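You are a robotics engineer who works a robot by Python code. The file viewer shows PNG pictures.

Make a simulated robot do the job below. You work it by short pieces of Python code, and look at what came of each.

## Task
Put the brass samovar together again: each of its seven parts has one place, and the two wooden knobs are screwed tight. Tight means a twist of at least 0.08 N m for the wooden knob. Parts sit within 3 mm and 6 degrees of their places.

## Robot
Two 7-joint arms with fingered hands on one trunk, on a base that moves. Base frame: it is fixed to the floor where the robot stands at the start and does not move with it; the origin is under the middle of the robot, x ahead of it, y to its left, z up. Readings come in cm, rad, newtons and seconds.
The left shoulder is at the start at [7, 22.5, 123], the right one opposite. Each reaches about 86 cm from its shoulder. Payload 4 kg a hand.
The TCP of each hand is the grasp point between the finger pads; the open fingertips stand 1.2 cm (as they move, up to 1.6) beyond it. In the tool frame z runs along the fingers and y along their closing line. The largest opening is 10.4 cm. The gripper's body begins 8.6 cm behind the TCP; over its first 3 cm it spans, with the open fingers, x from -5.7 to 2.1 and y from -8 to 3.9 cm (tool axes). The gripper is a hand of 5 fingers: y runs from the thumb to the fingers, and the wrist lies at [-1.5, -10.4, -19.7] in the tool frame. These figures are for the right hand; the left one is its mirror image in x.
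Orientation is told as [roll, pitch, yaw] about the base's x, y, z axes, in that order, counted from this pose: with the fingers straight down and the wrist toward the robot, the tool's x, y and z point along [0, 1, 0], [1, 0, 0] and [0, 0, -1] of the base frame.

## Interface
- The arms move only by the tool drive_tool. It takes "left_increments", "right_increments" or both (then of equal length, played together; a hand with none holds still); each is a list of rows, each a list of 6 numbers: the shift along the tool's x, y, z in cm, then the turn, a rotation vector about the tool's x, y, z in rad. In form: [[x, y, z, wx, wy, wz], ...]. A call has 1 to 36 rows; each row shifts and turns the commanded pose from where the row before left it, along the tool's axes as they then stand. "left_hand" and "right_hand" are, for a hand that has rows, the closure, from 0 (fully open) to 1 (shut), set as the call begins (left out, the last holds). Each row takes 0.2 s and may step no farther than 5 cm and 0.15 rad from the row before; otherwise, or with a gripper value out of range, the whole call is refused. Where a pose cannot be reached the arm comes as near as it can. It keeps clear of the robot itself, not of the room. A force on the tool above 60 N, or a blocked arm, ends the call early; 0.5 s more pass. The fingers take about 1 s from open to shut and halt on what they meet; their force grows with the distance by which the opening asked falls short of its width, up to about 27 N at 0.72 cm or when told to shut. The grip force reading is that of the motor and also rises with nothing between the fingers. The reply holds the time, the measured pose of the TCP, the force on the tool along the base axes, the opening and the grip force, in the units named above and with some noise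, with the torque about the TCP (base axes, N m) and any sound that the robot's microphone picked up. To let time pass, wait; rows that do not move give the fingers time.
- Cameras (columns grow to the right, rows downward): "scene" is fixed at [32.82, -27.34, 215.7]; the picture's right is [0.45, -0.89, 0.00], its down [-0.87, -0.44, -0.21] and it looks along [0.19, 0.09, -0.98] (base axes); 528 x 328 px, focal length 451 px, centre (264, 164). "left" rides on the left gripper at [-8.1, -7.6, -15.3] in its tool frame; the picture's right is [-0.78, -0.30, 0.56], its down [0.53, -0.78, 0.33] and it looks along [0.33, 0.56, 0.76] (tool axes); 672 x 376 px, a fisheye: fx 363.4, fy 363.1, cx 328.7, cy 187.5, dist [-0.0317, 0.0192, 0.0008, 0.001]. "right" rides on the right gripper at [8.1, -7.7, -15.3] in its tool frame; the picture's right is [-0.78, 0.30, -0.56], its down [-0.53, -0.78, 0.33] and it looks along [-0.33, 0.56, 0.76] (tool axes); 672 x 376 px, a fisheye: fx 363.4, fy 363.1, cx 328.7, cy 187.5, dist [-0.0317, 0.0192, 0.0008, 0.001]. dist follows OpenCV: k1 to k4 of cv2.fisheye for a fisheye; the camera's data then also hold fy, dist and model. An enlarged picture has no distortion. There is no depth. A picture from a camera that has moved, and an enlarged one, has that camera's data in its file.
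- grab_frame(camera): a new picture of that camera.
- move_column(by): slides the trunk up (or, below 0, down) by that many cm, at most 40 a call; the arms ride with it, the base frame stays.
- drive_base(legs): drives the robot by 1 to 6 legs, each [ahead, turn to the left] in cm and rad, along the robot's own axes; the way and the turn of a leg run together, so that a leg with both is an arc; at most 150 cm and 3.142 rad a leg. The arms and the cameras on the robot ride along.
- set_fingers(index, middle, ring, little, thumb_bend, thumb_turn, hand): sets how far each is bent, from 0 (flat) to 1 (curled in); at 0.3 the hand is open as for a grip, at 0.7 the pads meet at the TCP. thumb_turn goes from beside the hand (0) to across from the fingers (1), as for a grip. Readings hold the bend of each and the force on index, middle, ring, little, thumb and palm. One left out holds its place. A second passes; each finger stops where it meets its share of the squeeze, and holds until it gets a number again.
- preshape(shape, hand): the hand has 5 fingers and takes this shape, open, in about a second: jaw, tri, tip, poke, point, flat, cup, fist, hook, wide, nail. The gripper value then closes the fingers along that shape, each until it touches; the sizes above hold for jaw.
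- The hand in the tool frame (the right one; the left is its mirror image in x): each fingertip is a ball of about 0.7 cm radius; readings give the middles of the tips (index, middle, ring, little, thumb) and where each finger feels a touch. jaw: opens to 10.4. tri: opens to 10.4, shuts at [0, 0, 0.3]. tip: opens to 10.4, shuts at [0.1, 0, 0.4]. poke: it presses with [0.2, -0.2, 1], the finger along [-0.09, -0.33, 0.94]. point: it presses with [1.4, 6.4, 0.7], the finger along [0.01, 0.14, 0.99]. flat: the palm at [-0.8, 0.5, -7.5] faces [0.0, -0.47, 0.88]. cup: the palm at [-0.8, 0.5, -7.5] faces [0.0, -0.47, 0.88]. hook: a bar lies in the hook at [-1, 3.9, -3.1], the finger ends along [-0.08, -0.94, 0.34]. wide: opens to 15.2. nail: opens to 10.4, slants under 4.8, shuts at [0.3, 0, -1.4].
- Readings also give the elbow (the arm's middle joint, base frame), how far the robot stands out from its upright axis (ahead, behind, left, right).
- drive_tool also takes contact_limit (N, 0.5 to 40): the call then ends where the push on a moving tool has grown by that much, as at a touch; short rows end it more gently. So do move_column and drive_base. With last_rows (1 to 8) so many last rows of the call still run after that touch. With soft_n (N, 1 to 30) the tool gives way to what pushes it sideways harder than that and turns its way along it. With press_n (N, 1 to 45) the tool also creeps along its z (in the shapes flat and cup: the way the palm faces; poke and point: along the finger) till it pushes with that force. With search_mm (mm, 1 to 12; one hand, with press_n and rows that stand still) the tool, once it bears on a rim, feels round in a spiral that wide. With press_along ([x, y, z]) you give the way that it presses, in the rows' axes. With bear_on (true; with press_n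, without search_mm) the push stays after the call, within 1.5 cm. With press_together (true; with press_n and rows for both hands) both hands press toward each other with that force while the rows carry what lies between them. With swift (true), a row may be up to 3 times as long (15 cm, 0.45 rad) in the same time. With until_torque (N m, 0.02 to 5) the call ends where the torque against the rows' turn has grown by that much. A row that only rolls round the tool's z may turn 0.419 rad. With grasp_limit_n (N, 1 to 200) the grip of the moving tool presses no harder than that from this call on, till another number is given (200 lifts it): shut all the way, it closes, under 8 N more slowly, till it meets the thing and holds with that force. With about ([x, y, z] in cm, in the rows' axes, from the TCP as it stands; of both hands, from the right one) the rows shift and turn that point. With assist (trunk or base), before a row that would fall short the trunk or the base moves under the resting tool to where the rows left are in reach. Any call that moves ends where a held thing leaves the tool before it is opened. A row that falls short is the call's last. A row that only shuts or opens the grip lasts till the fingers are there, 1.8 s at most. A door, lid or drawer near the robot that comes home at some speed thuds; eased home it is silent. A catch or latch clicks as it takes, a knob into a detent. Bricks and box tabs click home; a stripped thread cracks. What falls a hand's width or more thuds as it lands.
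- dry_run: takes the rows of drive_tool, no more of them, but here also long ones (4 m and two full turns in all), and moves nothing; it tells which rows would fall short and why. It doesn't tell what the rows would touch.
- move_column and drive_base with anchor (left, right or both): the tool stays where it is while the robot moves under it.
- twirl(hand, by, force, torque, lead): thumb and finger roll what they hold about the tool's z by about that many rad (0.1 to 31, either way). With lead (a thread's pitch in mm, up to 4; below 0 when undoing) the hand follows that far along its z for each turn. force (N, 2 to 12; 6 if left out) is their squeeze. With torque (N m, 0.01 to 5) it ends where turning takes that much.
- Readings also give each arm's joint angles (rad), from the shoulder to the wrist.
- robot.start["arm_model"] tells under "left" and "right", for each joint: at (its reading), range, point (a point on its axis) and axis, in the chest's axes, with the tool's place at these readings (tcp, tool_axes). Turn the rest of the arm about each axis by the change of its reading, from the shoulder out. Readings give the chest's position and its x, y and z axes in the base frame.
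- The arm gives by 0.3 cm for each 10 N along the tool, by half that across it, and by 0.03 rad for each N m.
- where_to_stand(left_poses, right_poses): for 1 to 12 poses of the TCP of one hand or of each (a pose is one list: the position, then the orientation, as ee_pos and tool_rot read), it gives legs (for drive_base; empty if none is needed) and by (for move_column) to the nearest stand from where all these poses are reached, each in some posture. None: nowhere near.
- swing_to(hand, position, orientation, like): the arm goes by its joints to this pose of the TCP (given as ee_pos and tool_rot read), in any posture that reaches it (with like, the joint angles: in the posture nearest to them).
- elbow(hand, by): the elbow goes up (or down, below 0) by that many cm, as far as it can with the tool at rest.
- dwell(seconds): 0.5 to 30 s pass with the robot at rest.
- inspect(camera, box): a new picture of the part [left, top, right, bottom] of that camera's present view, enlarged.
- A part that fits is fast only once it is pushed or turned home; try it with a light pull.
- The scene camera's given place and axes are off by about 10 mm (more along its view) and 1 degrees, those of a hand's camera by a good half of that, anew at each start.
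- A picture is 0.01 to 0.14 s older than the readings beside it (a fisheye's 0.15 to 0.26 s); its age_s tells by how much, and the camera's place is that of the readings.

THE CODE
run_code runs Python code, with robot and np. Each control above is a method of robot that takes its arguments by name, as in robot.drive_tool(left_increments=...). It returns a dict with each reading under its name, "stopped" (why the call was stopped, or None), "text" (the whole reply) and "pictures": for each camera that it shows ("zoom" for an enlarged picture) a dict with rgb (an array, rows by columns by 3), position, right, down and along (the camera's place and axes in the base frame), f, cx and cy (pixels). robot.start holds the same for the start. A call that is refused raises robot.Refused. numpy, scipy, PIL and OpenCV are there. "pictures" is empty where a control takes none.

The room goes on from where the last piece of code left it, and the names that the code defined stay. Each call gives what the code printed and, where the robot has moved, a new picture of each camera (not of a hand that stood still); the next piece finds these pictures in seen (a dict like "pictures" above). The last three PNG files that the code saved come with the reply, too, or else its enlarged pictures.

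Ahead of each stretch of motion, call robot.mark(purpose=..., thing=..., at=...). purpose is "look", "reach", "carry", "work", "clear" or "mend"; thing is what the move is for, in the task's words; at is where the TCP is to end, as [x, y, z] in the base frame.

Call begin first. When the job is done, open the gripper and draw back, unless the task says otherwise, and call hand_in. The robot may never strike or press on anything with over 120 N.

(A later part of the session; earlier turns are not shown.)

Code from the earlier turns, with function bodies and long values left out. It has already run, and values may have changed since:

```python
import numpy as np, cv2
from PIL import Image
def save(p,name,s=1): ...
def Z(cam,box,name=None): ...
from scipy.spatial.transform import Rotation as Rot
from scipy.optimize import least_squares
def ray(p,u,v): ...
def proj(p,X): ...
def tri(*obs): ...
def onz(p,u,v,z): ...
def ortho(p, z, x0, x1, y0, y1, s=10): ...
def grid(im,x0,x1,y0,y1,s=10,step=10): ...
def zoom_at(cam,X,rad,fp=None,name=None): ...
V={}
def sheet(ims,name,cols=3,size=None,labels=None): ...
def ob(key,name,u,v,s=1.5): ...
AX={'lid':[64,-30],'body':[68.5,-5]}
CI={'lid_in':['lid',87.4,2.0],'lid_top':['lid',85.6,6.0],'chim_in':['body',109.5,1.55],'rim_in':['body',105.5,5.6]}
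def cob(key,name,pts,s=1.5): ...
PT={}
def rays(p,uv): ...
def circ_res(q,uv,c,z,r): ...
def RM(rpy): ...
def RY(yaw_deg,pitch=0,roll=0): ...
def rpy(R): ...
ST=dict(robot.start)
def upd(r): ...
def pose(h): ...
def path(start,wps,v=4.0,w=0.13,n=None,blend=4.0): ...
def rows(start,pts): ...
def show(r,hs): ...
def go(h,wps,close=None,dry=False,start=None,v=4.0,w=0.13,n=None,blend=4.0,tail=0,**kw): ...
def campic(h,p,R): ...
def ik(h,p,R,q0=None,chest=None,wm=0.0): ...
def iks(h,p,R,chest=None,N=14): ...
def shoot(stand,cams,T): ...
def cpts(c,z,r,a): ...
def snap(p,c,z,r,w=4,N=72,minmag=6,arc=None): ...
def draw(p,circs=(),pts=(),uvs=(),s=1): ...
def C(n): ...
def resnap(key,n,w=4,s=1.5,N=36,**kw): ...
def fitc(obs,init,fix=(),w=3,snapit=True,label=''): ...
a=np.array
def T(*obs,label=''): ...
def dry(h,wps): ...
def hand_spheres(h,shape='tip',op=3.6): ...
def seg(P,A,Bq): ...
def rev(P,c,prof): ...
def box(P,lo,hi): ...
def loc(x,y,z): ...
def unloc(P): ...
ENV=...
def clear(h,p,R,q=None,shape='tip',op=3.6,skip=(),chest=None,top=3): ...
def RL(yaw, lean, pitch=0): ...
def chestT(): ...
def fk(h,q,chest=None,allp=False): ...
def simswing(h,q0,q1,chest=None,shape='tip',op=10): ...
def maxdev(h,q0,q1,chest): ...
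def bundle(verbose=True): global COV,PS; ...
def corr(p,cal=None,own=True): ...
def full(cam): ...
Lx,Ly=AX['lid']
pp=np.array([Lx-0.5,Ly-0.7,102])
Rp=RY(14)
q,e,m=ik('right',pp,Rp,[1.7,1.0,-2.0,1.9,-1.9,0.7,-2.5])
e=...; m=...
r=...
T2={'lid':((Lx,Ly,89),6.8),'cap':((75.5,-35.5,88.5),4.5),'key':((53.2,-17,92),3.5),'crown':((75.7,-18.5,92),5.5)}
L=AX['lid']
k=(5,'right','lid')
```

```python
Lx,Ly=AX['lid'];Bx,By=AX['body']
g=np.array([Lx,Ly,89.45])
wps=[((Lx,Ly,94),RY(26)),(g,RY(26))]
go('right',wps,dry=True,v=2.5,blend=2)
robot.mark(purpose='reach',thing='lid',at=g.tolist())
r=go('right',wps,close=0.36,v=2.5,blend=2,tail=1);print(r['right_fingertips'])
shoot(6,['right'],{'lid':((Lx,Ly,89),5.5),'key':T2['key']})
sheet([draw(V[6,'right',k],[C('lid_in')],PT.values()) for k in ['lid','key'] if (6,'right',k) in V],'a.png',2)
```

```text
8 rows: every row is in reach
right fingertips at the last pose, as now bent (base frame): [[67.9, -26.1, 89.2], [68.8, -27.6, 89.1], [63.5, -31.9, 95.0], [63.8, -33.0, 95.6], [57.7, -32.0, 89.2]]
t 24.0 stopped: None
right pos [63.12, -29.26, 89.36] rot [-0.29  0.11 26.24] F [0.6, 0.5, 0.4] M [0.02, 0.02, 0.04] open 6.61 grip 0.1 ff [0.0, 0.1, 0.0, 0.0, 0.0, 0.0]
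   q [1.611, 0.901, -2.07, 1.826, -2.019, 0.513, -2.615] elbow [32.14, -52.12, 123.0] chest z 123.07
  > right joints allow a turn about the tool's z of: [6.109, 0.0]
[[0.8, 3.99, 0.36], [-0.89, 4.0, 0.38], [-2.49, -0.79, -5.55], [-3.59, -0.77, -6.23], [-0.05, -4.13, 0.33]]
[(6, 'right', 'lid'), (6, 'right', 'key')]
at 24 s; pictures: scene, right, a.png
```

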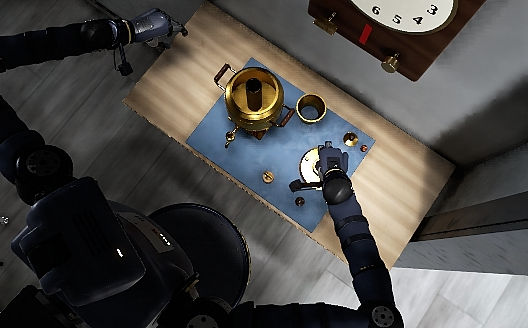

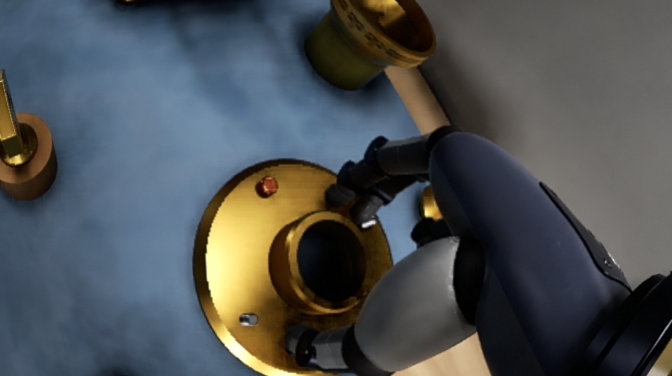

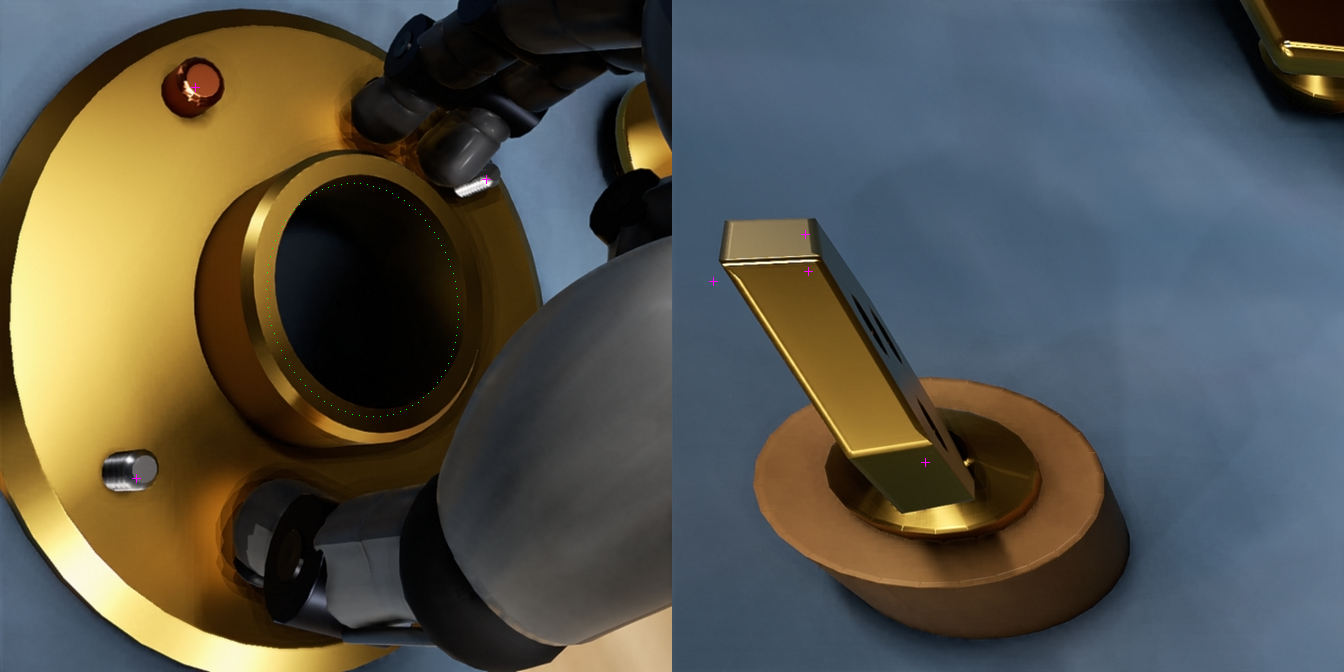

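```python
old=V[6,'right','lid']
r=upd(robot.dwell(seconds=0.5));show(r,['right'])
shoot(6,['right'],{'lid':((Lx,Ly,89),5.5),'key':T2['key'],'crown':((75.6,-18.6,90),4.5)})
print(old['position'],V[6,'right','lid']['position'],old['along'],V[6,'right','lid']['along'])
sheet([draw(V[6,'right',k],[C('lid_in'),C('crown_in')],PT.values()) for k in ['lid','key','crown'] if (6,'right',k) in V],'a.png',2)
```

```text
t 24.5 stopped: None
right pos [63.1, -29.29, 89.34] rot [-0.29  0.11 26.13] F [0.2, -0.5, -0.1] M [-0.03, -0.03, -0.01] open 6.61 grip 0.1 ff [0.1, 0.1, 0.1, 0.1, 0.1, 0.1]
   q [1.611, 0.901, -2.07, 1.826, -2.021, 0.513, -2.615] elbow [32.14, -52.12, 123.0] chest z 123.07
[(6, 'right', 'lid'), (6, 'right', 'key'), (6, 'right', 'crown')]
[ 52.72 -25.31 104.57] [ 52.71 -25.34 104.55] [ 0.646 -0.057 -0.761] [ 0.646 -0.058 -0.761]
at 25 s; pictures: scene, a.png
```

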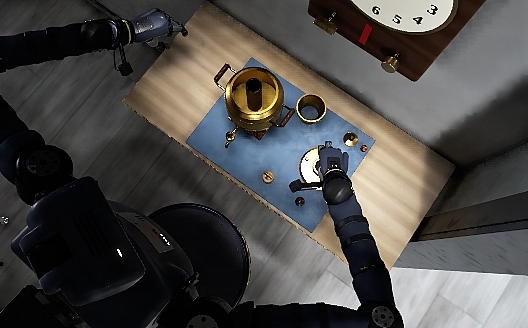

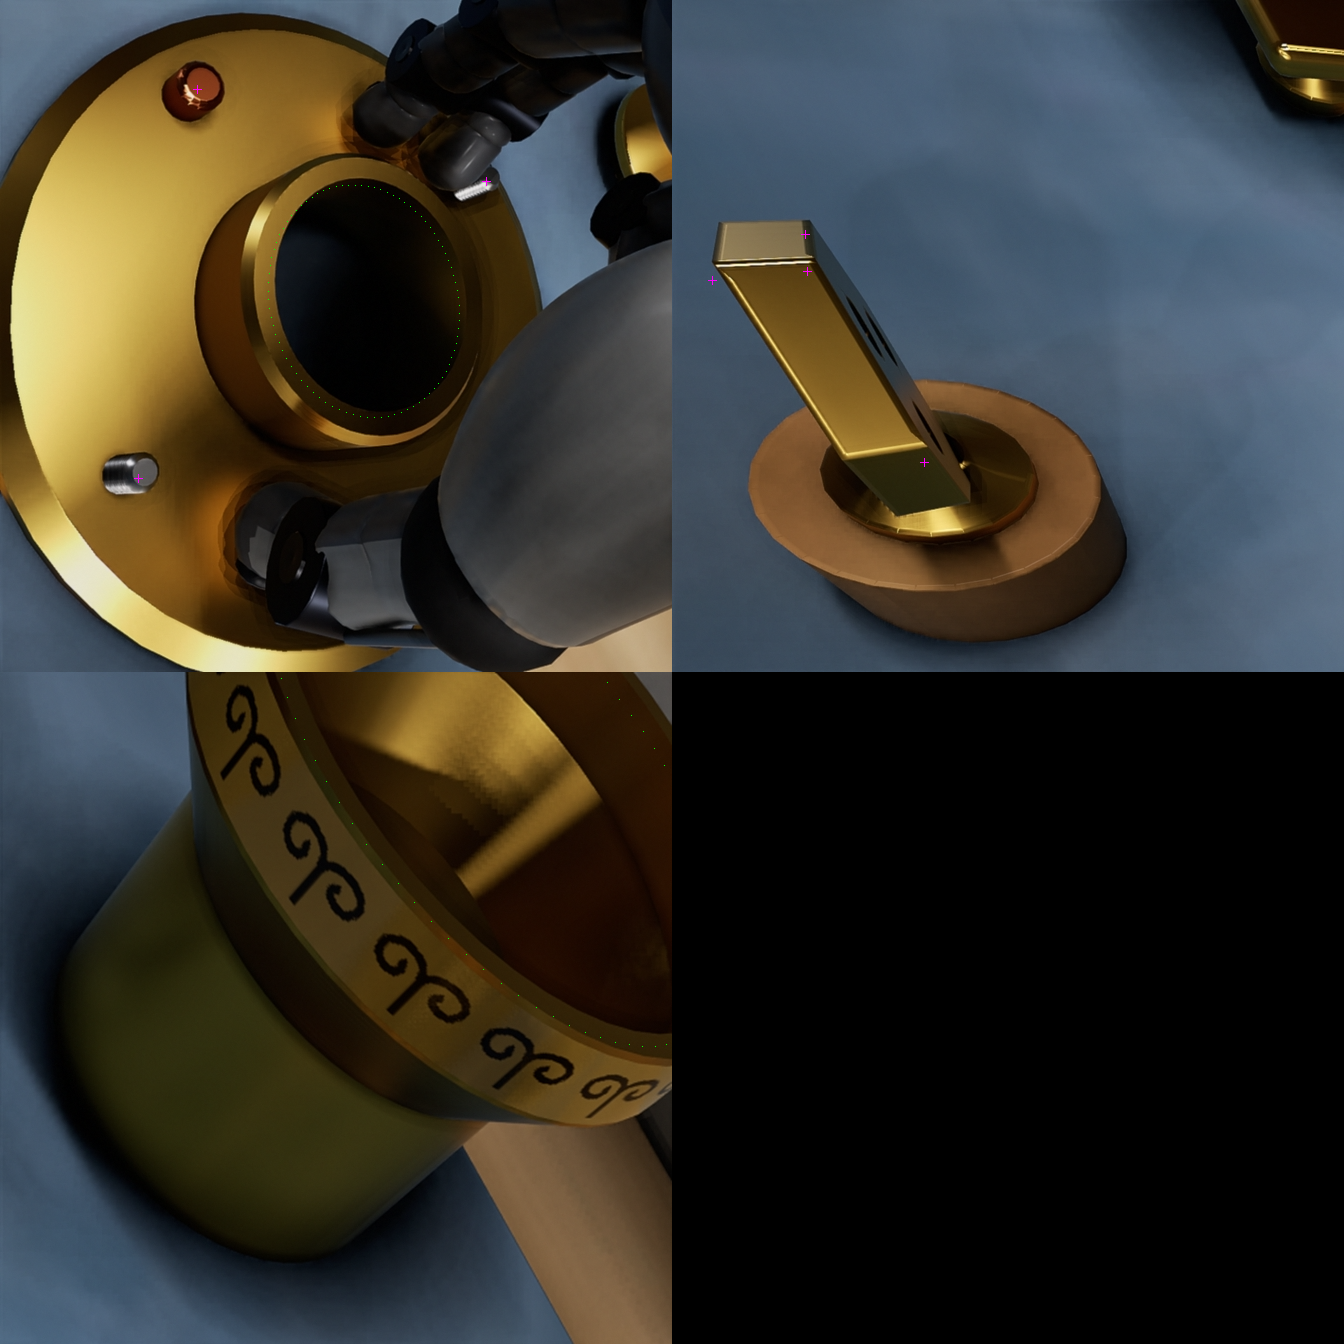

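```python
k=(6,'right','lid');ob(k,'studN',146,471,1.2);ob(k,'vent',202,80,1.2)
cob(k,'lid_in',[(275,275),(352,178),(378,412),(300,365),(300,200)],2)
k=(6,'right','key');ob(k,'keyAF',815-672,262,4);ob(k,'keyAN',714-672,264,4);ob(k,'keyLF',810-672,220,4);ob(k,'keyRF',927-672,447,4)
bundle(0);uv=resnap((6,'right','lid'),'lid_in',w=3);bundle(1)
sheet([draw(V[6,'right',k],[C('lid_in'),C('crown_in')],PT.values()) for k in ['lid','crown']],'a.png',2)
```

```text
cost 111.9 n 1116
scene [-0.002 -0.007 -0.036 -0.383  0.17   1.006] +- [0.002 0.002 0.003 0.236 0.277 0.262]
left [-0.014  0.007 -0.005 -0.172 -0.336 -0.189] +- [0.002 0.002 0.002 0.181 0.113 0.168]
right [ 0.003 -0.006 -0.007  0.081 -0.469  0.47 ] +- [0.002 0.001 0.002 0.145 0.154 0.171]
c_fl [83.376  5.418 87.238] +- [0.083 0.119 0.229]
c_fr [ 78.11  -39.179  87.244] +- [0.118 0.13  0.23 ]
c_nl [50.672  9.221 87.243] +- [0.09  0.113 0.235]
captop [ 74.588 -32.494  90.567] +- [0.104 0.117 0.233]
keyAF [ 53.36  -17.165  94.294] +- [0.079 0.099 0.24 ]
keyAN [ 52.788 -17.096  94.286] +- [0.079 0.098 0.24 ]
keyLF [ 53.529 -15.777  93.1  ] +- [0.078 0.098 0.24 ]
keyRF [ 53.206 -18.549  93.058] +- [0.081 0.099 0.241]
studF [ 67.788 -29.212  89.138] +- [0.099 0.108 0.237]
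studN [ 58.209 -28.775  89.158] +- [0.095 0.103 0.236]
vctop [ 74.082 -37.125  89.114] +- [0.123 0.122 0.245]
vent [ 63.202 -24.177  88.892] +- [0.09  0.103 0.239]
body [67.629 -4.711] +- [0.082 0.093]
crown [ 75.617 -18.462] +- [0.081 0.109]
knob1 [ 51.249 -28.181] +- [0.093 0.105]
knob2 [78.702 -0.123] +- [0.069 0.114]
lid [ 62.996 -28.999] +- [0.095 0.104]
tap [56.494 -3.402] +- [0.08  0.096]
chim_in [111.082   1.673] +- [0.235 0.006]
crown_in [93.915  3.842] +- [0.231 0.006]
k1_top [89.957  1.297] +- [0.229 0.012]
k2_top [89.966  1.297] +- [0.223 0.014]
lid_in [90.045  2.051] +- [0.232 0.003]
rim_in [107.339   5.586] +- [0.235 0.011]
tap_top [98.078  1.206] +- [0.261 0.016]
('left', 0) [-0.3  0.1 -0.1] mrad [-0.002 -0.001  0.001]
('left', 1) [ 2.7 -1.8  0.5] mrad [ 0.024  0.173 -0.191]
('left', 3) [0.  0.1 0. ] mrad [ 0.002 -0.    -0.001]
('right', 0) [ 0.8 -0.7  0.3] mrad [-0.012 -0.01  -0.001]
('right', 1) [-2.1 -2.1 -1.8] mrad [-0.032  0.069 -0.148]
('right', 4) [-1.2  0.5 -0.8] mrad [0.001 0.016 0.014]
('right', 5) [0.9 0.5 0.5] mrad [ 0.037 -0.032 -0.034]
('right', 6) [-0.4 -0.3 -0. ] mrad [-0.018  0.021  0.017]
('right', 0, 'captop', array([ 2.7, -0.3]))
('left', 0, 'keyAF', array([2.7, 1.3]))
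('left', 1, 'keyAF', array([-2.6,  1. ]))
('right', 1, 'keyRF', array([-0.7, -2.9]))
at 25 s; pictures: a.png
```

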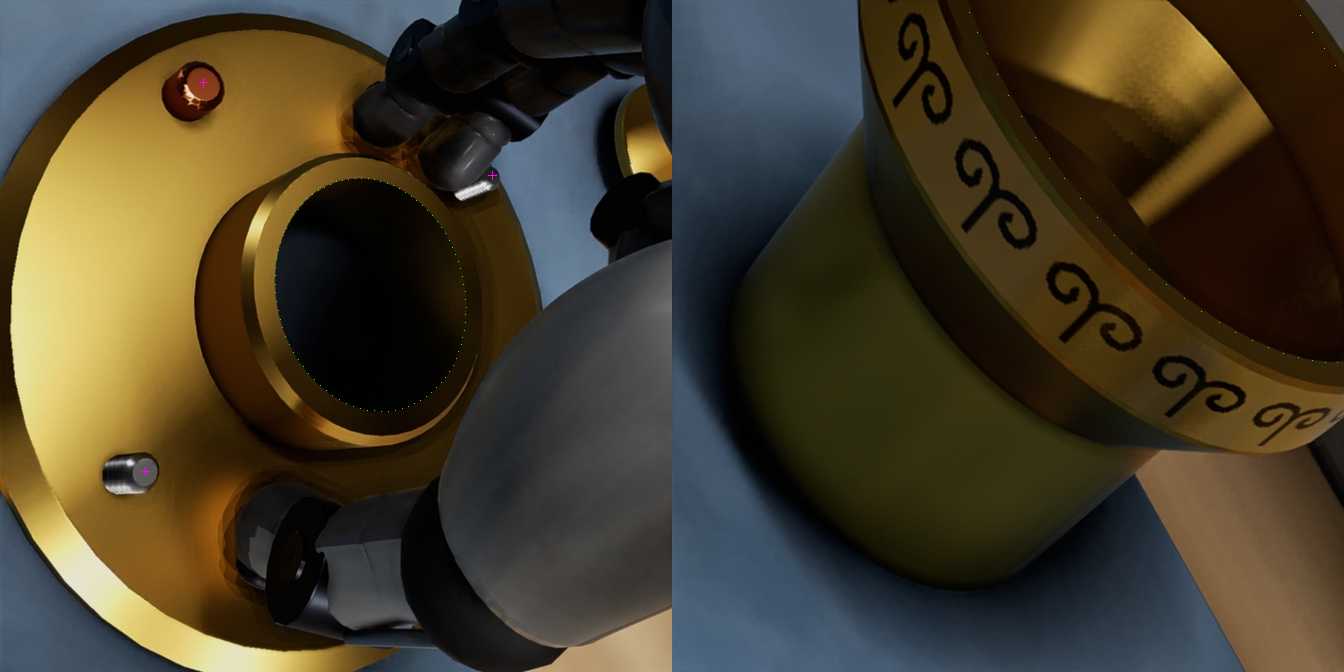

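```python
Lx,Ly=AX['lid'];Bx,By=AX['body']
g=np.array([Lx,Ly,89.42]);robot.mark(purpose='reach',thing='lid',at=g.tolist())
st=pose('right');rw=rows(st,[(g,RY(26))])+[[0]*6]*4
r=upd(robot.drive_tool(right_increments=rw,right_hand=1.0,grasp_limit_n=14));show(r,['right']);print(r['right_fingertips'])
shoot(7,['right'],{'lid':((Lx,Ly,89),5.5)})
sheet([draw(V[7,'right',k],[C('lid_in')],PT.values()) for k in ['lid']],'a.png',2)
```

```text
t 26.0 stopped: None
right pos [62.93, -29.09, 89.36] rot [ 0.29 -0.34 26.24] F [0.2, 0.4, -0.5] M [0.04, -0.01, 0.02] open 4.51 grip 14.5 ff [6.6, 6.0, 0.0, 0.0, 11.8, 0.1]
   q [1.606, 0.904, -2.066, 1.831, -2.025, 0.506, -2.608] elbow [32.51, -52.3, 122.84] chest z 123.06
  > right joints allow a turn about the tool's z of: [5.934, 0.0]
[[0.85, 2.89, 0.36], [-0.79, 2.91, 0.3], [-2.5, -0.72, -5.84], [-3.6, -0.83, -6.45], [-0.05, -3.11, 0.35]]
[(7, 'right', 'lid')]
at 26 s; pictures: scene, right, a.png
```

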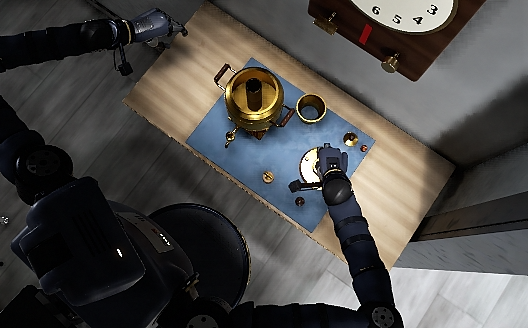

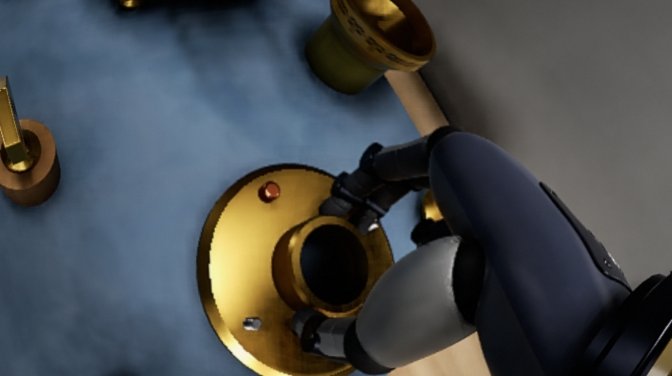

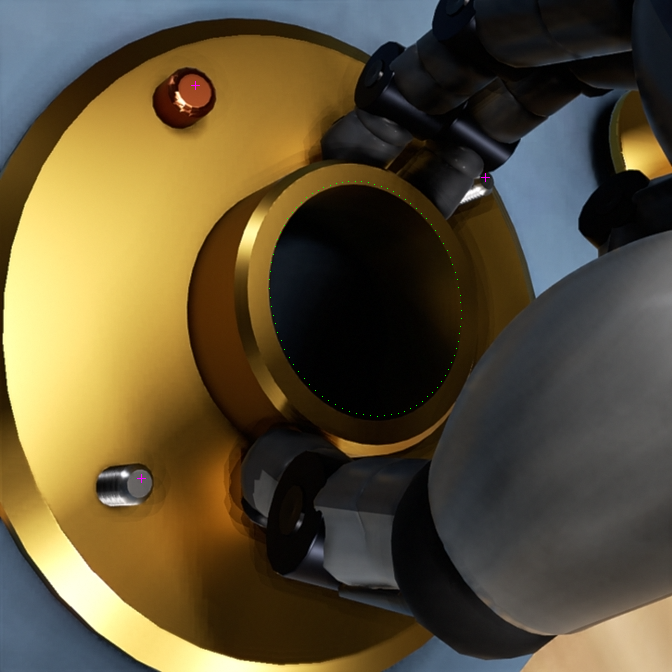

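```python
P_grip=pose('right')
wps=[((Lx,Ly,95),RY(24)),((Lx,Ly+1,110),RY(-12)),((64.3,-23,116),RY(-38)),((66.3,-13.5,116),RY(-62))]
go('right',wps,dry=True)
for p,R in path(pose('right'),wps)[::2]:
    rim=np.array([p+[6.3*np.cos(t),6.3*np.sin(t),-2.1] for t in np.linspace(0,6.28,24)])
    print(p.round(0),clear('right',p,R,shape='tri',op=5,skip=('table',),top=1),min((round(float(f(rim).min()),1),n) for n,f in ENV.items() if n!='table'))
```

```text
15 rows: every row is in reach
right fingertips at the last pose, as now bent (base frame): [[68.5, -15.6, 115.7], [67.0, -16.4, 115.7], [63.9, -13.9, 122.0], [62.8, -14.4, 122.6], [65.0, -10.7, 115.8]]
[ 63. -29.  91.] [(6.4, 'crown', 'finger')] (7.0, 'crown')
[ 63. -29.  97.] [(8.2, 'crown', 'finger')] (5.9, 'crown')
[ 63. -28. 103.] [(9.9, 'hR', 'finger')] (6.9, 'hR')
[ 63. -28. 109.] [(11.5, 'hR', 'finger')] (6.2, 'hR')
[ 64. -26. 113.] [(11.2, 'hR', 'thumb')] (7.0, 'hR')
[ 64. -22. 116.] [(10.3, 'clock', 'palm')] (7.9, 'body')
[ 66. -16. 116.] [(8.2, 'body', 'thumb')] (4.9, 'chimney')
[ 66. -14. 116.] [(6.1, 'chimney', 'thumb')] (3.4, 'chimney')
at 26 s; pictures: scene
```

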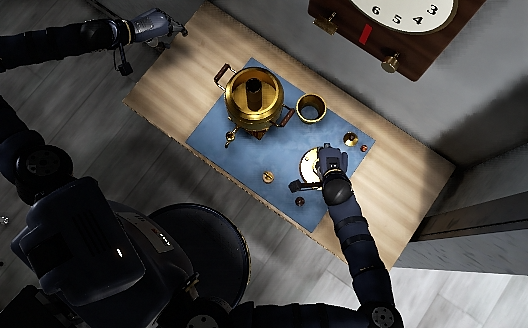

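```python
robot.mark(purpose='carry',thing='lid',at=[float(Bx),float(By),109.5])
wps[-1]=((66.2,-14.5,115.6),RY(-62))
r=go('right',wps,v=3.5,tail=2);print(r['right_fingertips'])
p,R=pose('right')
shoot(8,['right'],{'top':((Bx,By,109),7),'lid':(p+[0,0,-0.4],5.5),'chim':((Bx,By,111),2.5),'tap':((56.5,-3.4,98),3)})
sheet([draw(V[8,'right',k],[C('chim_in'),C('rim_in'),C('tap_top')]) for k in ['top','lid','chim','tap'] if (8,'right',k) in V],'a.png',2)
```

```text
t 29.8 stopped: None
right pos [66.25, -14.32, 115.82] rot [ -0.29  -0.23 -62.22] F [-0.5, -0.8, -2.5] M [0.03, 0.01, -0.02] open 4.42 grip 14.0 ff [6.7, 6.6, 0.0, 0.0, 12.9, 0.0]
   q [2.051, 0.145, -1.799, 1.527, -1.623, 1.827, -1.005] elbow [44.22, -32.23, 138.19] chest z 123.38
  > right joints allow a turn about the tool's z of: [1.222, -1.745]
[[0.85, 2.89, 0.36], [-0.73, 2.78, 0.38], [-2.46, -0.41, -6.59], [-3.67, -0.54, -7.09], [-0.05, -3.11, 0.35]]
[(8, 'right', 'top'), (8, 'right', 'lid'), (8, 'right', 'chim')]
at 30 s; pictures: scene, right, a.png
```

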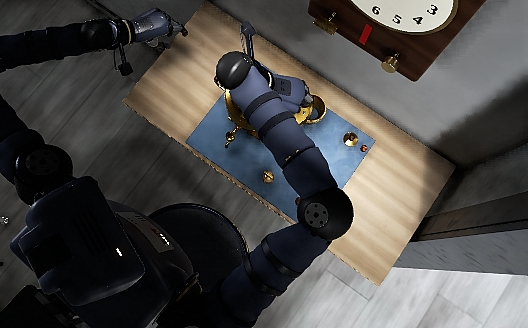

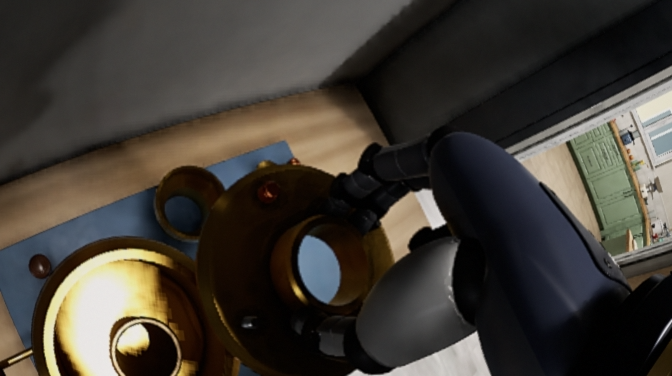

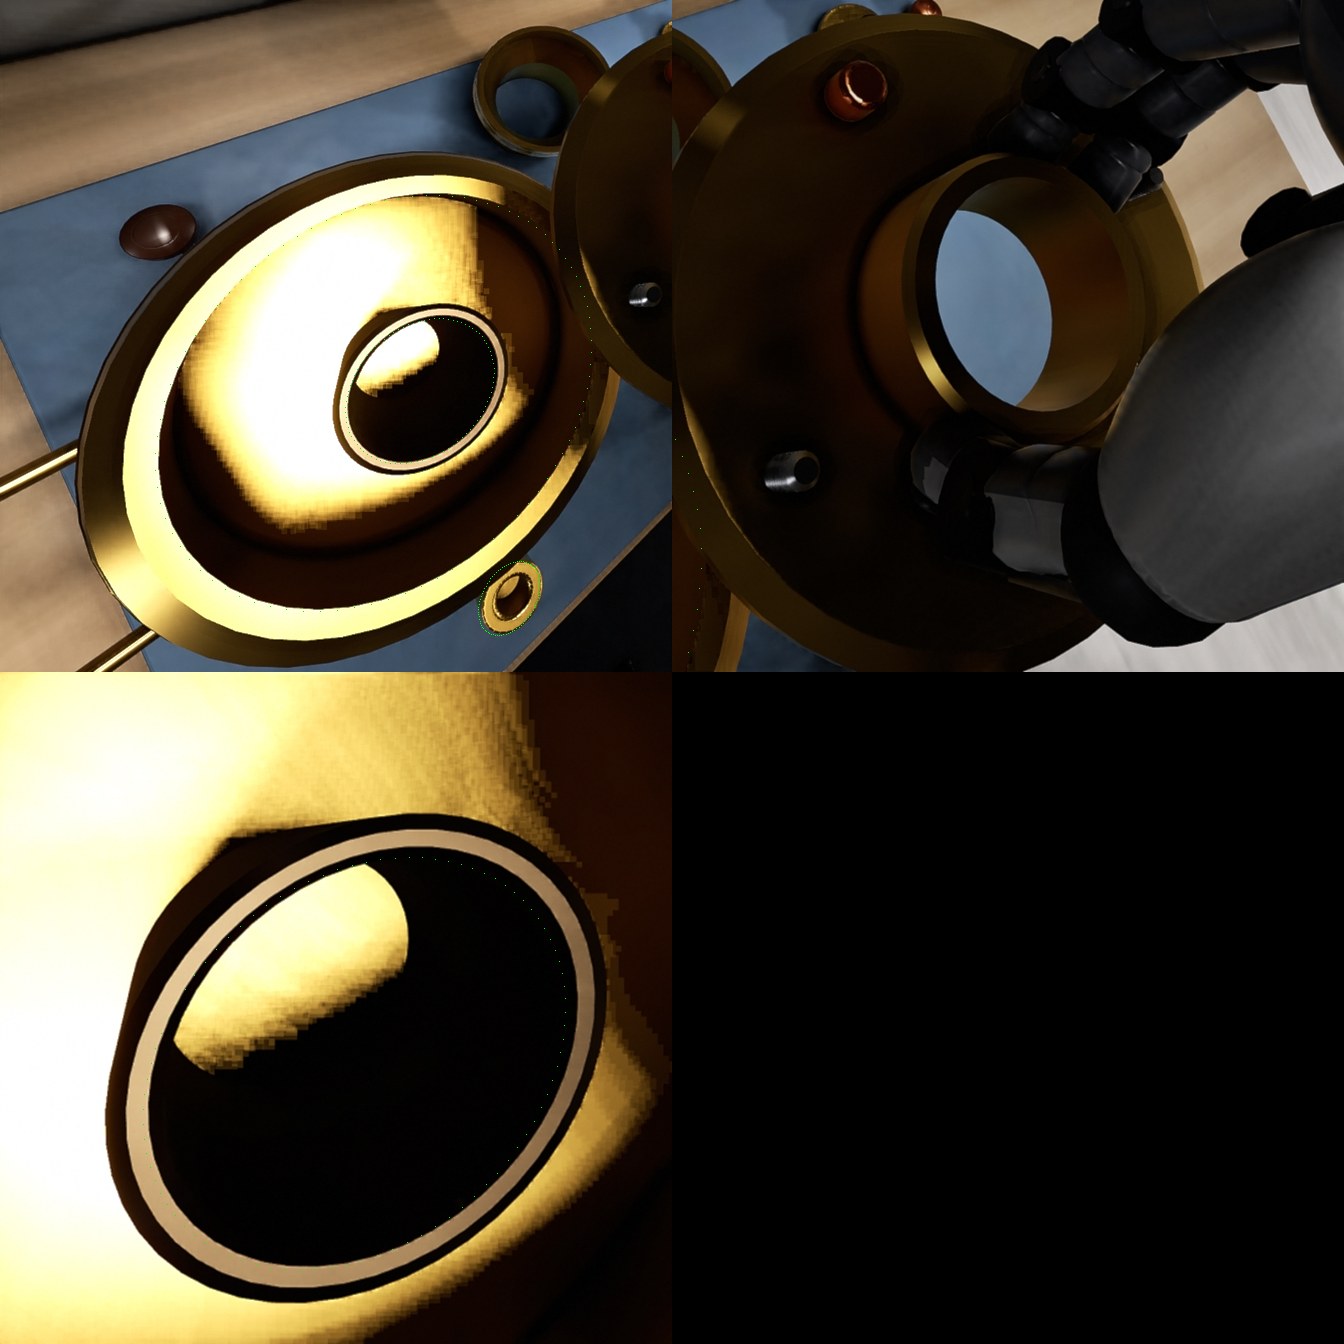

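```python
cob((8,'right','chim'),'chim_in',a([(149,1105),(420,846),(578,1000),(315,1266),(250,922),(480,1190)])-[0,672],2)
cob((8,'right','top'),'rim_in',[(159,470),(430,194),(315,609),(480,525)],2)
bundle(0)
resnap((8,'right','chim'),'chim_in',w=3,s=1.5);resnap((8,'right','top'),'rim_in',w=3,s=1.5);resnap((8,'right','top'),'tap_top',w=3,s=2);resnap((8,'right','top'),'k2_top',w=3,s=2,N=18)
bundle(1)
def circ3(c,R,z,r,a): return c+np.stack([r*np.cos(a),r*np.sin(a),np.full(len(a),z)],1)@R.T
def tilted(p,c,tilt):
    # the same picture, told in the frame of a part at c with the given tilt
    q=corr(p);Rm=Rot.from_rotvec([*tilt,0]).as_matrix()
    q['position']=Rm.T@(q['position']-c)
    for k in ('right','down','along'): q[k]=Rm.T@q[k]
    return q
def snapq(q,c,z,r,**kw):
    global corr
    old=corr;corr=lambda p,*a,**k:p
    try: return snap(q,c,z,r,**kw)
    finally: corr=old
def drawq(q,circs,**kw):
    global corr
    old=corr;corr=lambda p,*a,**k:p
    try: return draw(q,circs,**kw)
    finally: corr=old
def fitpart(pics,c0,circs,manual=None,tilt_s=0.03,w=(6,3,2),z_s=1.0,minmag=5):
    """circs: (z,r,arc); returns centre, tilt"""
    x=np.array([*c0,0,0.]);x0=x.copy()
    def solve(obs):
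        f=lambda x:np.concatenate([circ_res(tilted(p,x[:3],x[3:]),uv,(0,0),z,r) for p,z,r,uv in obs if len(uv)]+[x[3:]/tilt_s,[(x[2]-x0[2])/z_s]])
        r=least_squares(f,x,loss='soft_l1');x[:]=r.x;return r
    if manual: r=solve([(p,z,rr,np.array(uv,float)) for p,z,rr,uv in manual])
    for ww in w:
        r=solve([(p,z,rr,snapq(tilted(p,x[:3],x[3:]),(0,0),z,rr,w=ww,N=48,arc=arc,minmag=minmag)) for p in pics for z,rr,arc in circs])
    sd=np.sqrt(np.diag(np.linalg.pinv(r.jac.T@r.jac)))
    print('part at',x[:3],'tilt deg',np.degrees(x[3:]),'rms %.2f n %d'%(np.sqrt((r.fun**2).mean()),len(r.fun)),'sd',sd[:3],np.degrees(sd[3:]))
    return x[:3],x[3:]
L=AX['lid'];k=(5,'right','lid')
e1=fitc([(k,[(103,325),(355,68),(577,290),(325,563)]),((4,'right','lid'),[])],[*L,88,5.8],fix=(0,1),label='plate top edge')
e2=fitc([(k,[(365,217),(440,300),(410,362),(420,245)])],[*L,87.2,CI['lid_in'][2]],fix=(0,1,3),snapit=False,label='bore foot')
zt=CI['lid_in'][1];LIDC=[(0,CI['lid_in'][2],None),(e1[2]-zt,e1[3],None)]
c7,t7=fitpart([V[7,'right','lid']],[*L,zt],LIDC)
p,R=pose('right');pk=V[8,'right','lid']
c8,t8=fitpart([pk],p+[0,0,zt-89.36],LIDC)
print('in hand, at grip',P_grip[1].T@(c7-P_grip[0]),'now',R.T@(c8-p))
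Image.fromarray(drawq(tilted(pk,c8,t8),[((0,0),z,r) for z,r,_ in LIDC]+[((0,0),-2.7,LIDC[0][1])],s=1.5)).save('a.png')
```

```text
cost 125.8 n 1204
scene [-0.002 -0.007 -0.035 -0.313  0.231  1.023] +- [0.002 0.002 0.002 0.224 0.229 0.245]
left [-0.014  0.007 -0.004 -0.124 -0.346 -0.183] +- [0.001 0.001 0.002 0.127 0.086 0.161]
right [ 0.002 -0.006 -0.006  0.056 -0.421  0.504] +- [0.001 0.001 0.002 0.117 0.077 0.152]
c_fl [83.399  5.387 87.186] +- [0.073 0.055 0.184]
c_fr [ 78.076 -39.215  87.188] +- [0.064 0.048 0.188]
c_nl [50.687  9.228 87.189] +- [0.082 0.081 0.194]
captop [ 74.565 -32.531  90.506] +- [0.046 0.037 0.196]
keyAF [ 53.349 -17.178  94.248] +- [0.04  0.05  0.199]
keyAN [ 52.777 -17.109  94.241] +- [0.041 0.05  0.198]
keyLF [ 53.519 -15.79   93.055] +- [0.041 0.05  0.199]
keyRF [ 53.192 -18.561  93.012] +- [0.04 0.05 0.2 ]
studF [ 67.764 -29.239  89.084] +- [0.046 0.037 0.199]
studN [ 58.185 -28.79   89.105] +- [0.039 0.044 0.198]
vctop [ 74.053 -37.161  89.05 ] +- [0.071 0.048 0.21 ]
vent [ 63.184 -24.198  88.84 ] +- [0.042 0.038 0.2  ]
body [67.636 -4.744] +- [0.046 0.037]
crown [ 75.611 -18.499] +- [0.033 0.029]
knob1 [ 51.224 -28.188] +- [0.042 0.057]
knob2 [78.707 -0.155] +- [0.055 0.044]
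lid [ 62.973 -29.021] +- [0.037 0.037]
tap [56.49  -3.438] +- [0.054 0.05 ]
chim_in [111.042   1.683] +- [0.196 0.005]
crown_in [93.863  3.843] +- [0.193 0.005]
k1_top [89.91   1.296] +- [0.18  0.012]
k2_top [89.92   1.295] +- [0.171 0.011]
lid_in [89.99   2.051] +- [0.194 0.003]
rim_in [107.296   5.589] +- [0.196 0.008]
tap_top [98.073  1.185] +- [0.205 0.012]
('left', 0) [-0.2  0.2 -0.1] mrad [ 0.    -0.002 -0.   ]
('left', 1) [ 2.6 -1.5  0.5] mrad [ 0.03   0.156 -0.189]
('left', 3) [-0. -0.  0.] mrad [-0.     0.001  0.001]
('right', 0) [ 0.9 -0.5  0.3] mrad [-0.01  -0.011 -0.003]
('right', 1) [-2.  -2.1 -1.9] mrad [-0.007  0.07  -0.15 ]
('right', 4) [-1.3  0.7 -0.9] mrad [0.005 0.017 0.013]
('right', 5) [1.  0.6 0.4] mrad [ 0.045 -0.033 -0.037]
('right', 6) [-0.2 -0.3 -0. ] mrad [-0.019  0.015  0.012]
('right', 8) [-0.2 -0.3  0.2] mrad [-0.007  0.005  0.008]
('right', 0, 'captop', array([ 2.7, -0.2]))
('left', 0, 'keyAF', array([2.6, 1.3]))
('left', 1, 'keyAF', array([-2.7,  0.9]))
('right', 1, 'keyRF', array([-0.6, -2.9]))
plate top edge [ 62.973 -29.021  87.984   5.799] rms 0.68 n 144
bore foot [ 62.973 -29.021  87.544   2.051] rms 1.99 n 4
part at [ 62.926 -29.073  89.979] tilt deg [-0.001 -0.207] rms 0.37 n 82 sd [0.005 0.004 0.01 ] [0.115 0.104]
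part at [ 66.347 -14.251 116.382] tilt deg [-0.831  1.291] rms 0.55 n 76 sd [0.005 0.007 0.011] [0.12  0.127]
in hand, at grip [ 0.02   0.008 -0.619] now [ 0.115 -0.013 -0.563]
at 30 s; pictures: a.png
```

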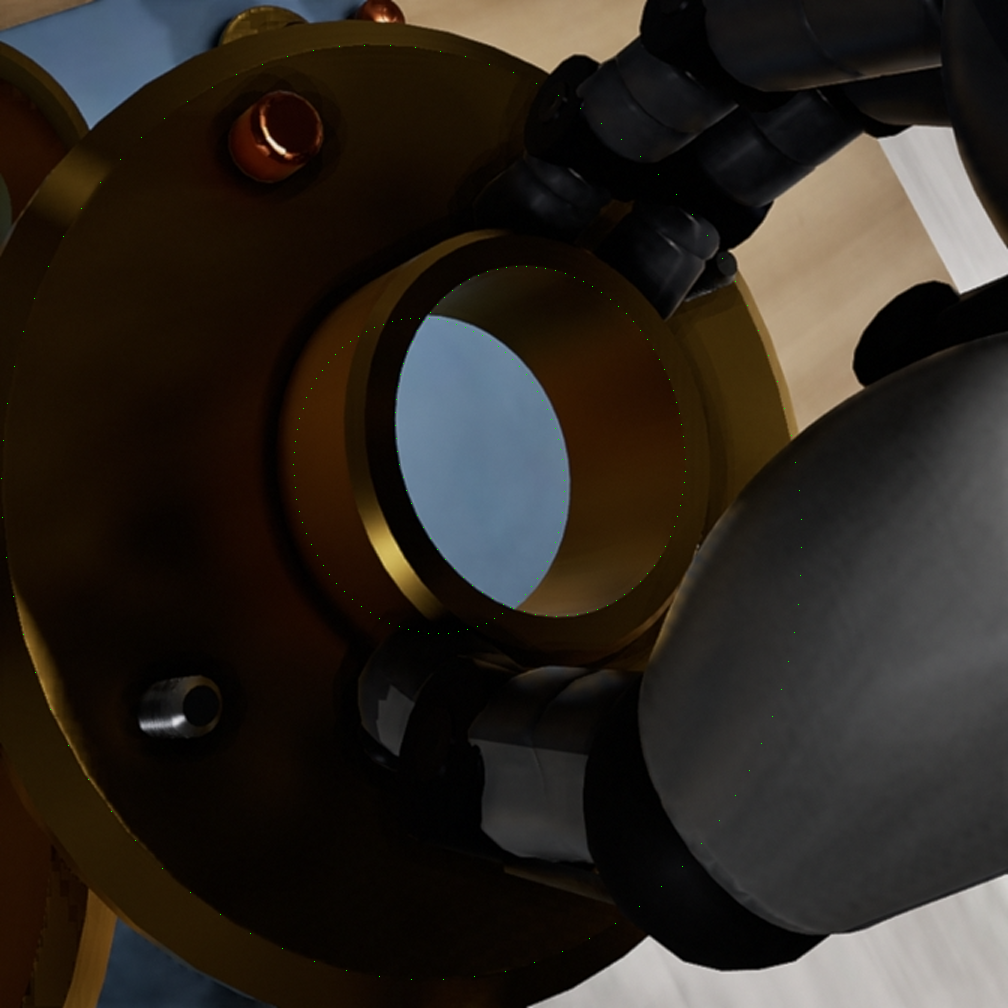

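```python
def inhand(h,c,t):
    p,R=pose(h);return R.T@(c-p),R.T@Rot.from_rotvec([*t,0]).as_matrix()[:,2]
def handfor(ih,target,yaw):
    """hand pose that holds the part upright with its reference point at target"""
    R=RY(yaw);n=R@ih[1];ax=np.cross(n,[0,0,1.]);R=Rot.from_rotvec(ax/np.linalg.norm(ax)*np.arcsin(np.linalg.norm(ax))).as_matrix()@R
    return np.array(target)-R@ih[0],R
Bx,By=AX['body'];ih=inhand('right',c8,t8)
ph,Rh=handfor(ih,[Bx,By,114.7],-68)
print(ph,np.degrees(rpy(Rh)))
go('right',[(ph+[0,-1.5,0.9],Rh),(ph,Rh),(ph-[0,0,5],Rh)],dry=True)
r=go('right',[(ph+[0,-1.5,0.9],Rh),(ph,Rh)],v=2.5,blend=1,tail=2)
p,R=pose('right')
shoot(9,['right'],{'top':((Bx,By,107),8),'lid':(p+[0,0,-0.4],5.5)})
pk=V[9,'right','lid']
c9,t9=fitpart([pk],p+R@ih[0],LIDC)
print('bore foot',c9+Rot.from_rotvec([*t9,0]).apply([0,0,-2.7]),'axis',Bx,By)
sheet([draw(V[9,'right',k],[C('chim_in'),C('rim_in'),(AX['body'],107.2,6.25)]) for k in ['top','lid']],'a.png',2)
```

```text
[ 67.546  -4.796 114.135] [  1.243  -0.095 -68.001]
6 rows: every row is in reach
right fingertips at the last pose, as now bent (base frame): [[69.6, -7.2, 108.7], [68.0, -7.8, 108.7], [65.0, -5.5, 115.6], [63.8, -5.8, 116.1], [66.5, -2.0, 108.8]]
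t 31.6 stopped: None
right pos [67.56, -4.97, 113.96] rot [  1.43  -0.11 -67.9 ] F [0.1, -0.6, -2.1] M [0.01, 0.01, 0.01] open 4.38 grip 14.0 ff [7.1, 6.7, 0.0, 0.0, 12.8, 0.0]
   q [1.963, -0.14, -1.744, 1.251, -1.634, 1.902, -0.883] elbow [46.95, -23.51, 135.3] chest z 123.36
  > right joints allow a turn about the tool's z of: [0.524, -2.094]
[(9, 'right', 'top'), (9, 'right', 'lid')]
part at [ 67.621  -4.884 114.652] tilt deg [ 0.756 -1.384] rms 0.46 n 84 sd [0.005 0.005 0.01 ] [0.099 0.109]
bore foot [ 67.686  -4.849 111.953] axis 67.63616902596772 -4.743938499307944
at 32 s; pictures: scene, right, a.png
```

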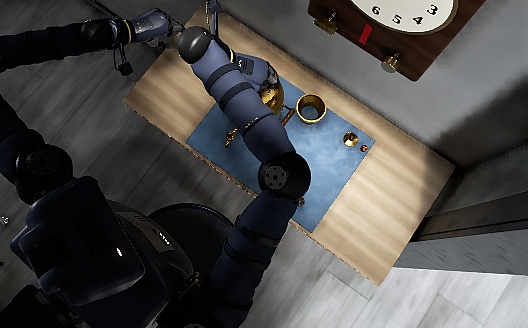

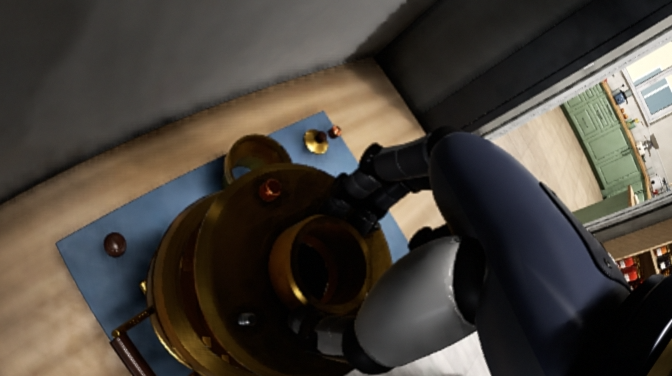

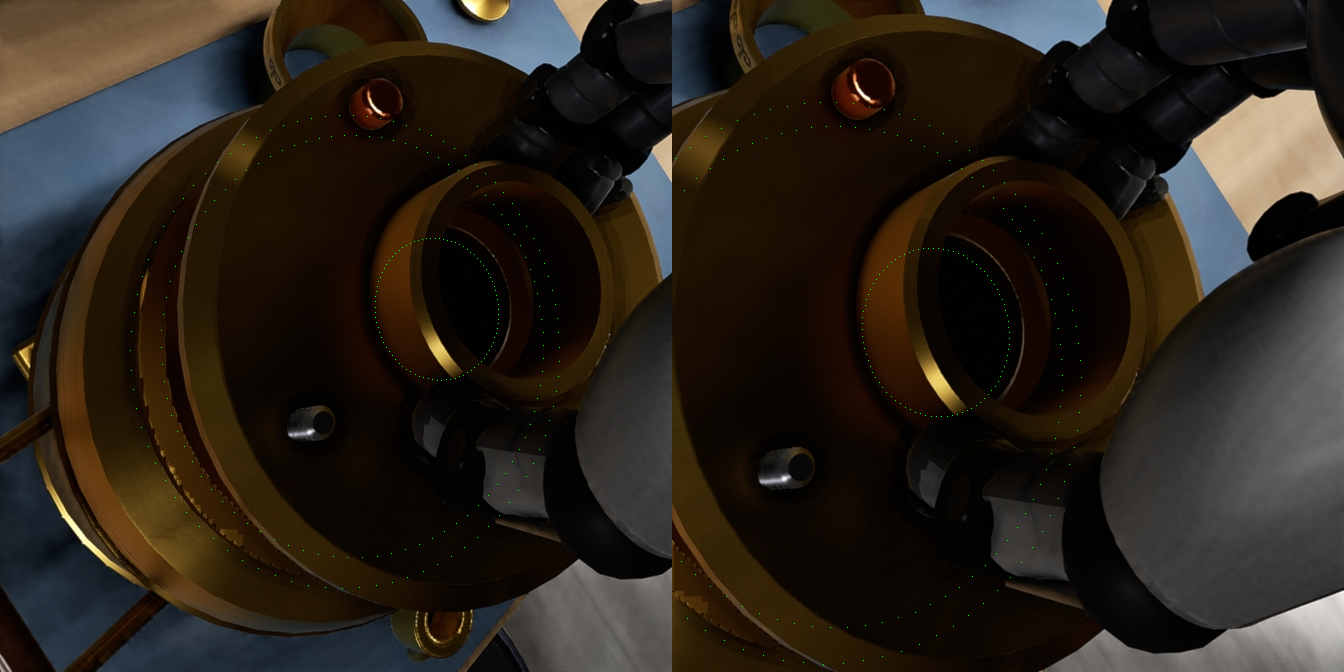

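```python
ih=inhand('right',c9,t9)
ph,Rh=handfor(ih,[Bx,By,114.3],-68);print(ph,np.degrees(rpy(Rh)))
st=pose('right')
pts=[(ph,Rh),(ph-[0,0,0.3],Rh)]+[(ph-[0,0,0.3+0.45*k],Rh) for k in range(1,11)]
r=upd(robot.drive_tool(right_increments=rows(st,pts),contact_limit=5));show(r,['right'])
p,R=pose('right')
shoot(10,['right'],{'top':((Bx,By,107),8),'lid':(p+[0,0,-0.4],5.5)})
pk=V[10,'right','lid']
c10,t10=fitpart([pk],p+R@ih[0],LIDC)
sheet([draw(V[10,'right',k],[C('chim_in'),(AX['body'],107.2,6.25)]) for k in ['top','lid']],'a.png',2)
```

```text
[ 67.559  -4.839 113.611] [ -0.134  -0.294 -68.   ]
t 34.7 stopped: stopped in row 12 (right hand): the force on the tool changed by as much as was asked; the commanded pose now lies on the row's line, as far along as the tool got
right pos [67.64, -4.78, 109.54] rot [ -0.34  -0.23 -68.07] F [0.6, -0.8, -0.9] M [-0.02, -0.03, -0.02] open 4.34 grip 14.1 ff [7.3, 7.6, 0.1, 0.1, 13.7, 0.0]
   q [1.848, -0.159, -1.745, 1.241, -1.714, 1.909, -0.862] elbow [48.08, -22.91, 131.69] chest z 123.42
  > right joints allow a turn about the tool's z of: [0.524, -2.094]
  > stopped in row 12 (right hand): the force on the tool changed by as much as was asked; the commanded pose now lies on the row's line, as far along as the tool got
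[(10, 'right', 'top'), (10, 'right', 'lid')]
part at [ 67.648  -4.718 110.078] tilt deg [-1.076  0.399] rms 0.79 n 65 sd [0.006 0.007 0.013] [0.113 0.146]
at 35 s; pictures: scene, right, a.png
```

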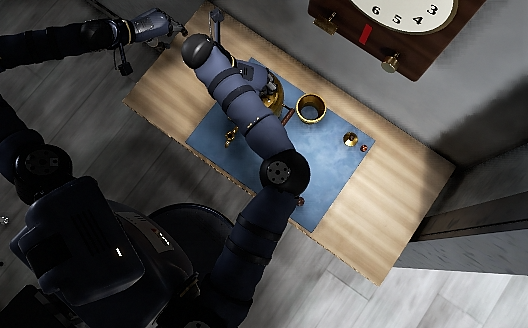

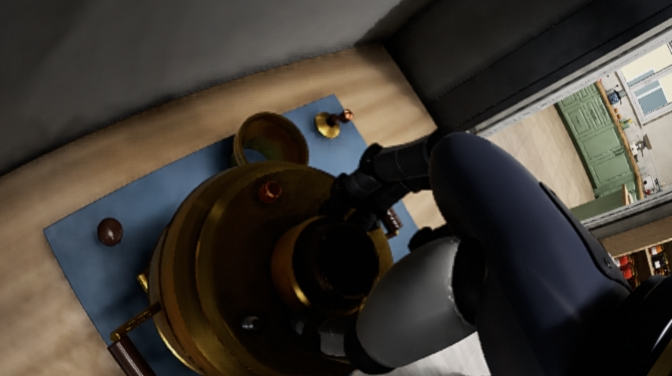

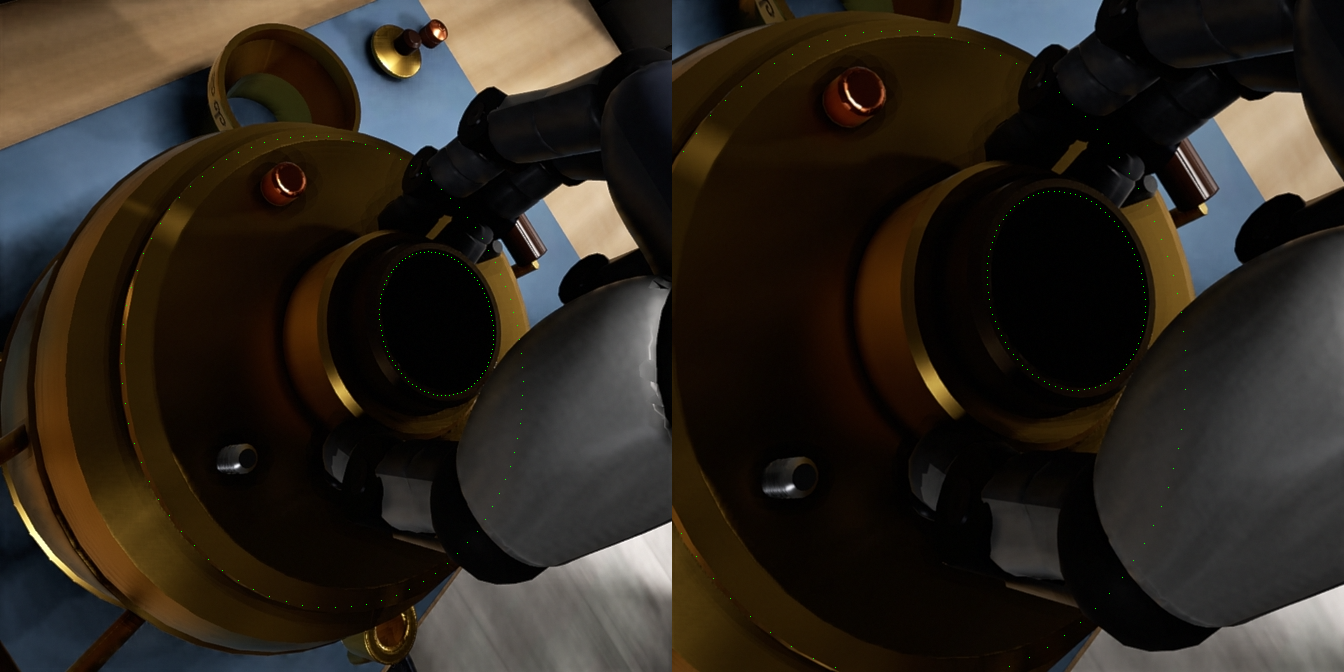

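```python
p,R=pose('right');VC=PT['vctop'][:2].copy()
def go2(h,wps,close=None,lead=0,dry=False,v=4.0,w=0.13,blend=4.0,tail=0,**kw):
    st=pose(h);rw=[[0]*6]*lead+rows(st,path(st,wps,v,w,None,blend))+[[0]*6]*tail
    a={h+'_increments':rw}
    if dry:
        r=robot.dry_run(**a);print(len(rw),'rows:',r['text'].split('\n')[0]);return r
    if close is not None: a[h+'_hand']=float(close)
    r=upd(robot.drive_tool(**a,**kw));show(r,[h]);return r
def chk(h,wps,step=2,start=None,**kw):
    for p,R in path(start or pose(h),wps,blend=kw.pop('blend',4.0))[::step]: print('  ',p.round(1),clear(h,p,R,top=2,**kw))
wps=[(p+[0,0,7.5],RY(-66)),((67.5,-22,114),RY(-40)),((VC[0]-0.5,VC[1],96),RY(-14))]
go2('right',wps,dry=True);chk('right',wps,shape='tri',op=6.6,skip=('table',))
robot.mark(purpose='clear',thing='lid',at=(p+[0,0,7.5]).tolist())
r=go2('right',wps,close=0.36,lead=2,tail=1)
robot.mark(purpose='reach',thing='vent cap',at=[float(VC[0]),float(VC[1]),88.6])
r=upd(robot.preshape(shape='tip',hand='right'));print(r['right_fingertips'],r['right_opening'])
shoot(11,['right','scene'],{'vc':((*VC,88),1.8),'cap':((74.57,-32.5,89),2.8),'lidtop':((Bx,By,109),7)})
sheet([draw(V[11,'right',k],[],PT.values()) for k in ['vc','cap']],'a.png',2);save(V[11,'scene','lidtop'],'b.png',2)
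```

```text
15 rows: every row is in reach
   [ 67.6  -4.8 110.8] [(1.0, 'chimney', 'thumb'), (2.2, 'body', 'finger')]
   [ 67.6  -5.9 115.8] [(4.3, 'chimney', 'thumb'), (7.2, 'body', 'finger')]
   [ 67.6 -12.3 115.7] [(4.9, 'chimney', 'thumb'), (7.2, 'body', 'thumb')]
   [ 67.6 -19.7 114.2] [(8.2, 'body', 'thumb'), (8.3, 'hR', 'thumb')]
   [ 68.8 -25.3 110. ] [(7.9, 'hR', 'thumb'), (10.0, 'clock', 'cam')]
   [ 70.7 -30.1 104.4] [(9.6, 'wall', 'finger'), (10.7, 'hR', 'thumb')]
   [ 72.6 -34.8  98.8] [(7.1, 'wall', 'finger'), (10.9, 'hR', 'cam')]
   [ 73.6 -37.2  96. ] [(5.9, 'wall', 'finger'), (10.9, 'hR', 'cam')]
t 39.5 stopped: None
right pos [73.66, -37.05, 95.82] rot [  0.    -0.06 -14.27] F [-0.4, -0.2, -0.2] M [0.0, -0.02, 0.0] open 6.67 grip 0.2 ff [0.0, 0.1, 0.1, 0.0, 0.1, 0.1]
   q [1.674, 0.742, -1.979, 1.511, -2.073, 0.843, -2.046] elbow [36.57, -49.35, 125.23] chest z 123.53
  > right joints allow a turn about the tool's z of: [1.92, -0.524]
[[0.18, 5.8, 0.26], [-0.84, -0.41, -4.51], [-2.51, -0.69, -5.46], [-3.69, -0.78, -6.18], [0.04, -5.84, 0.16]] 9.77
[(11, 'right', 'vc'), (11, 'right', 'cap'), (11, 'scene', 'vc'), (11, 'scene', 'cap'), (11, 'scene', 'lidtop')]
at 41 s; pictures: scene, right, a.png, b.png
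```

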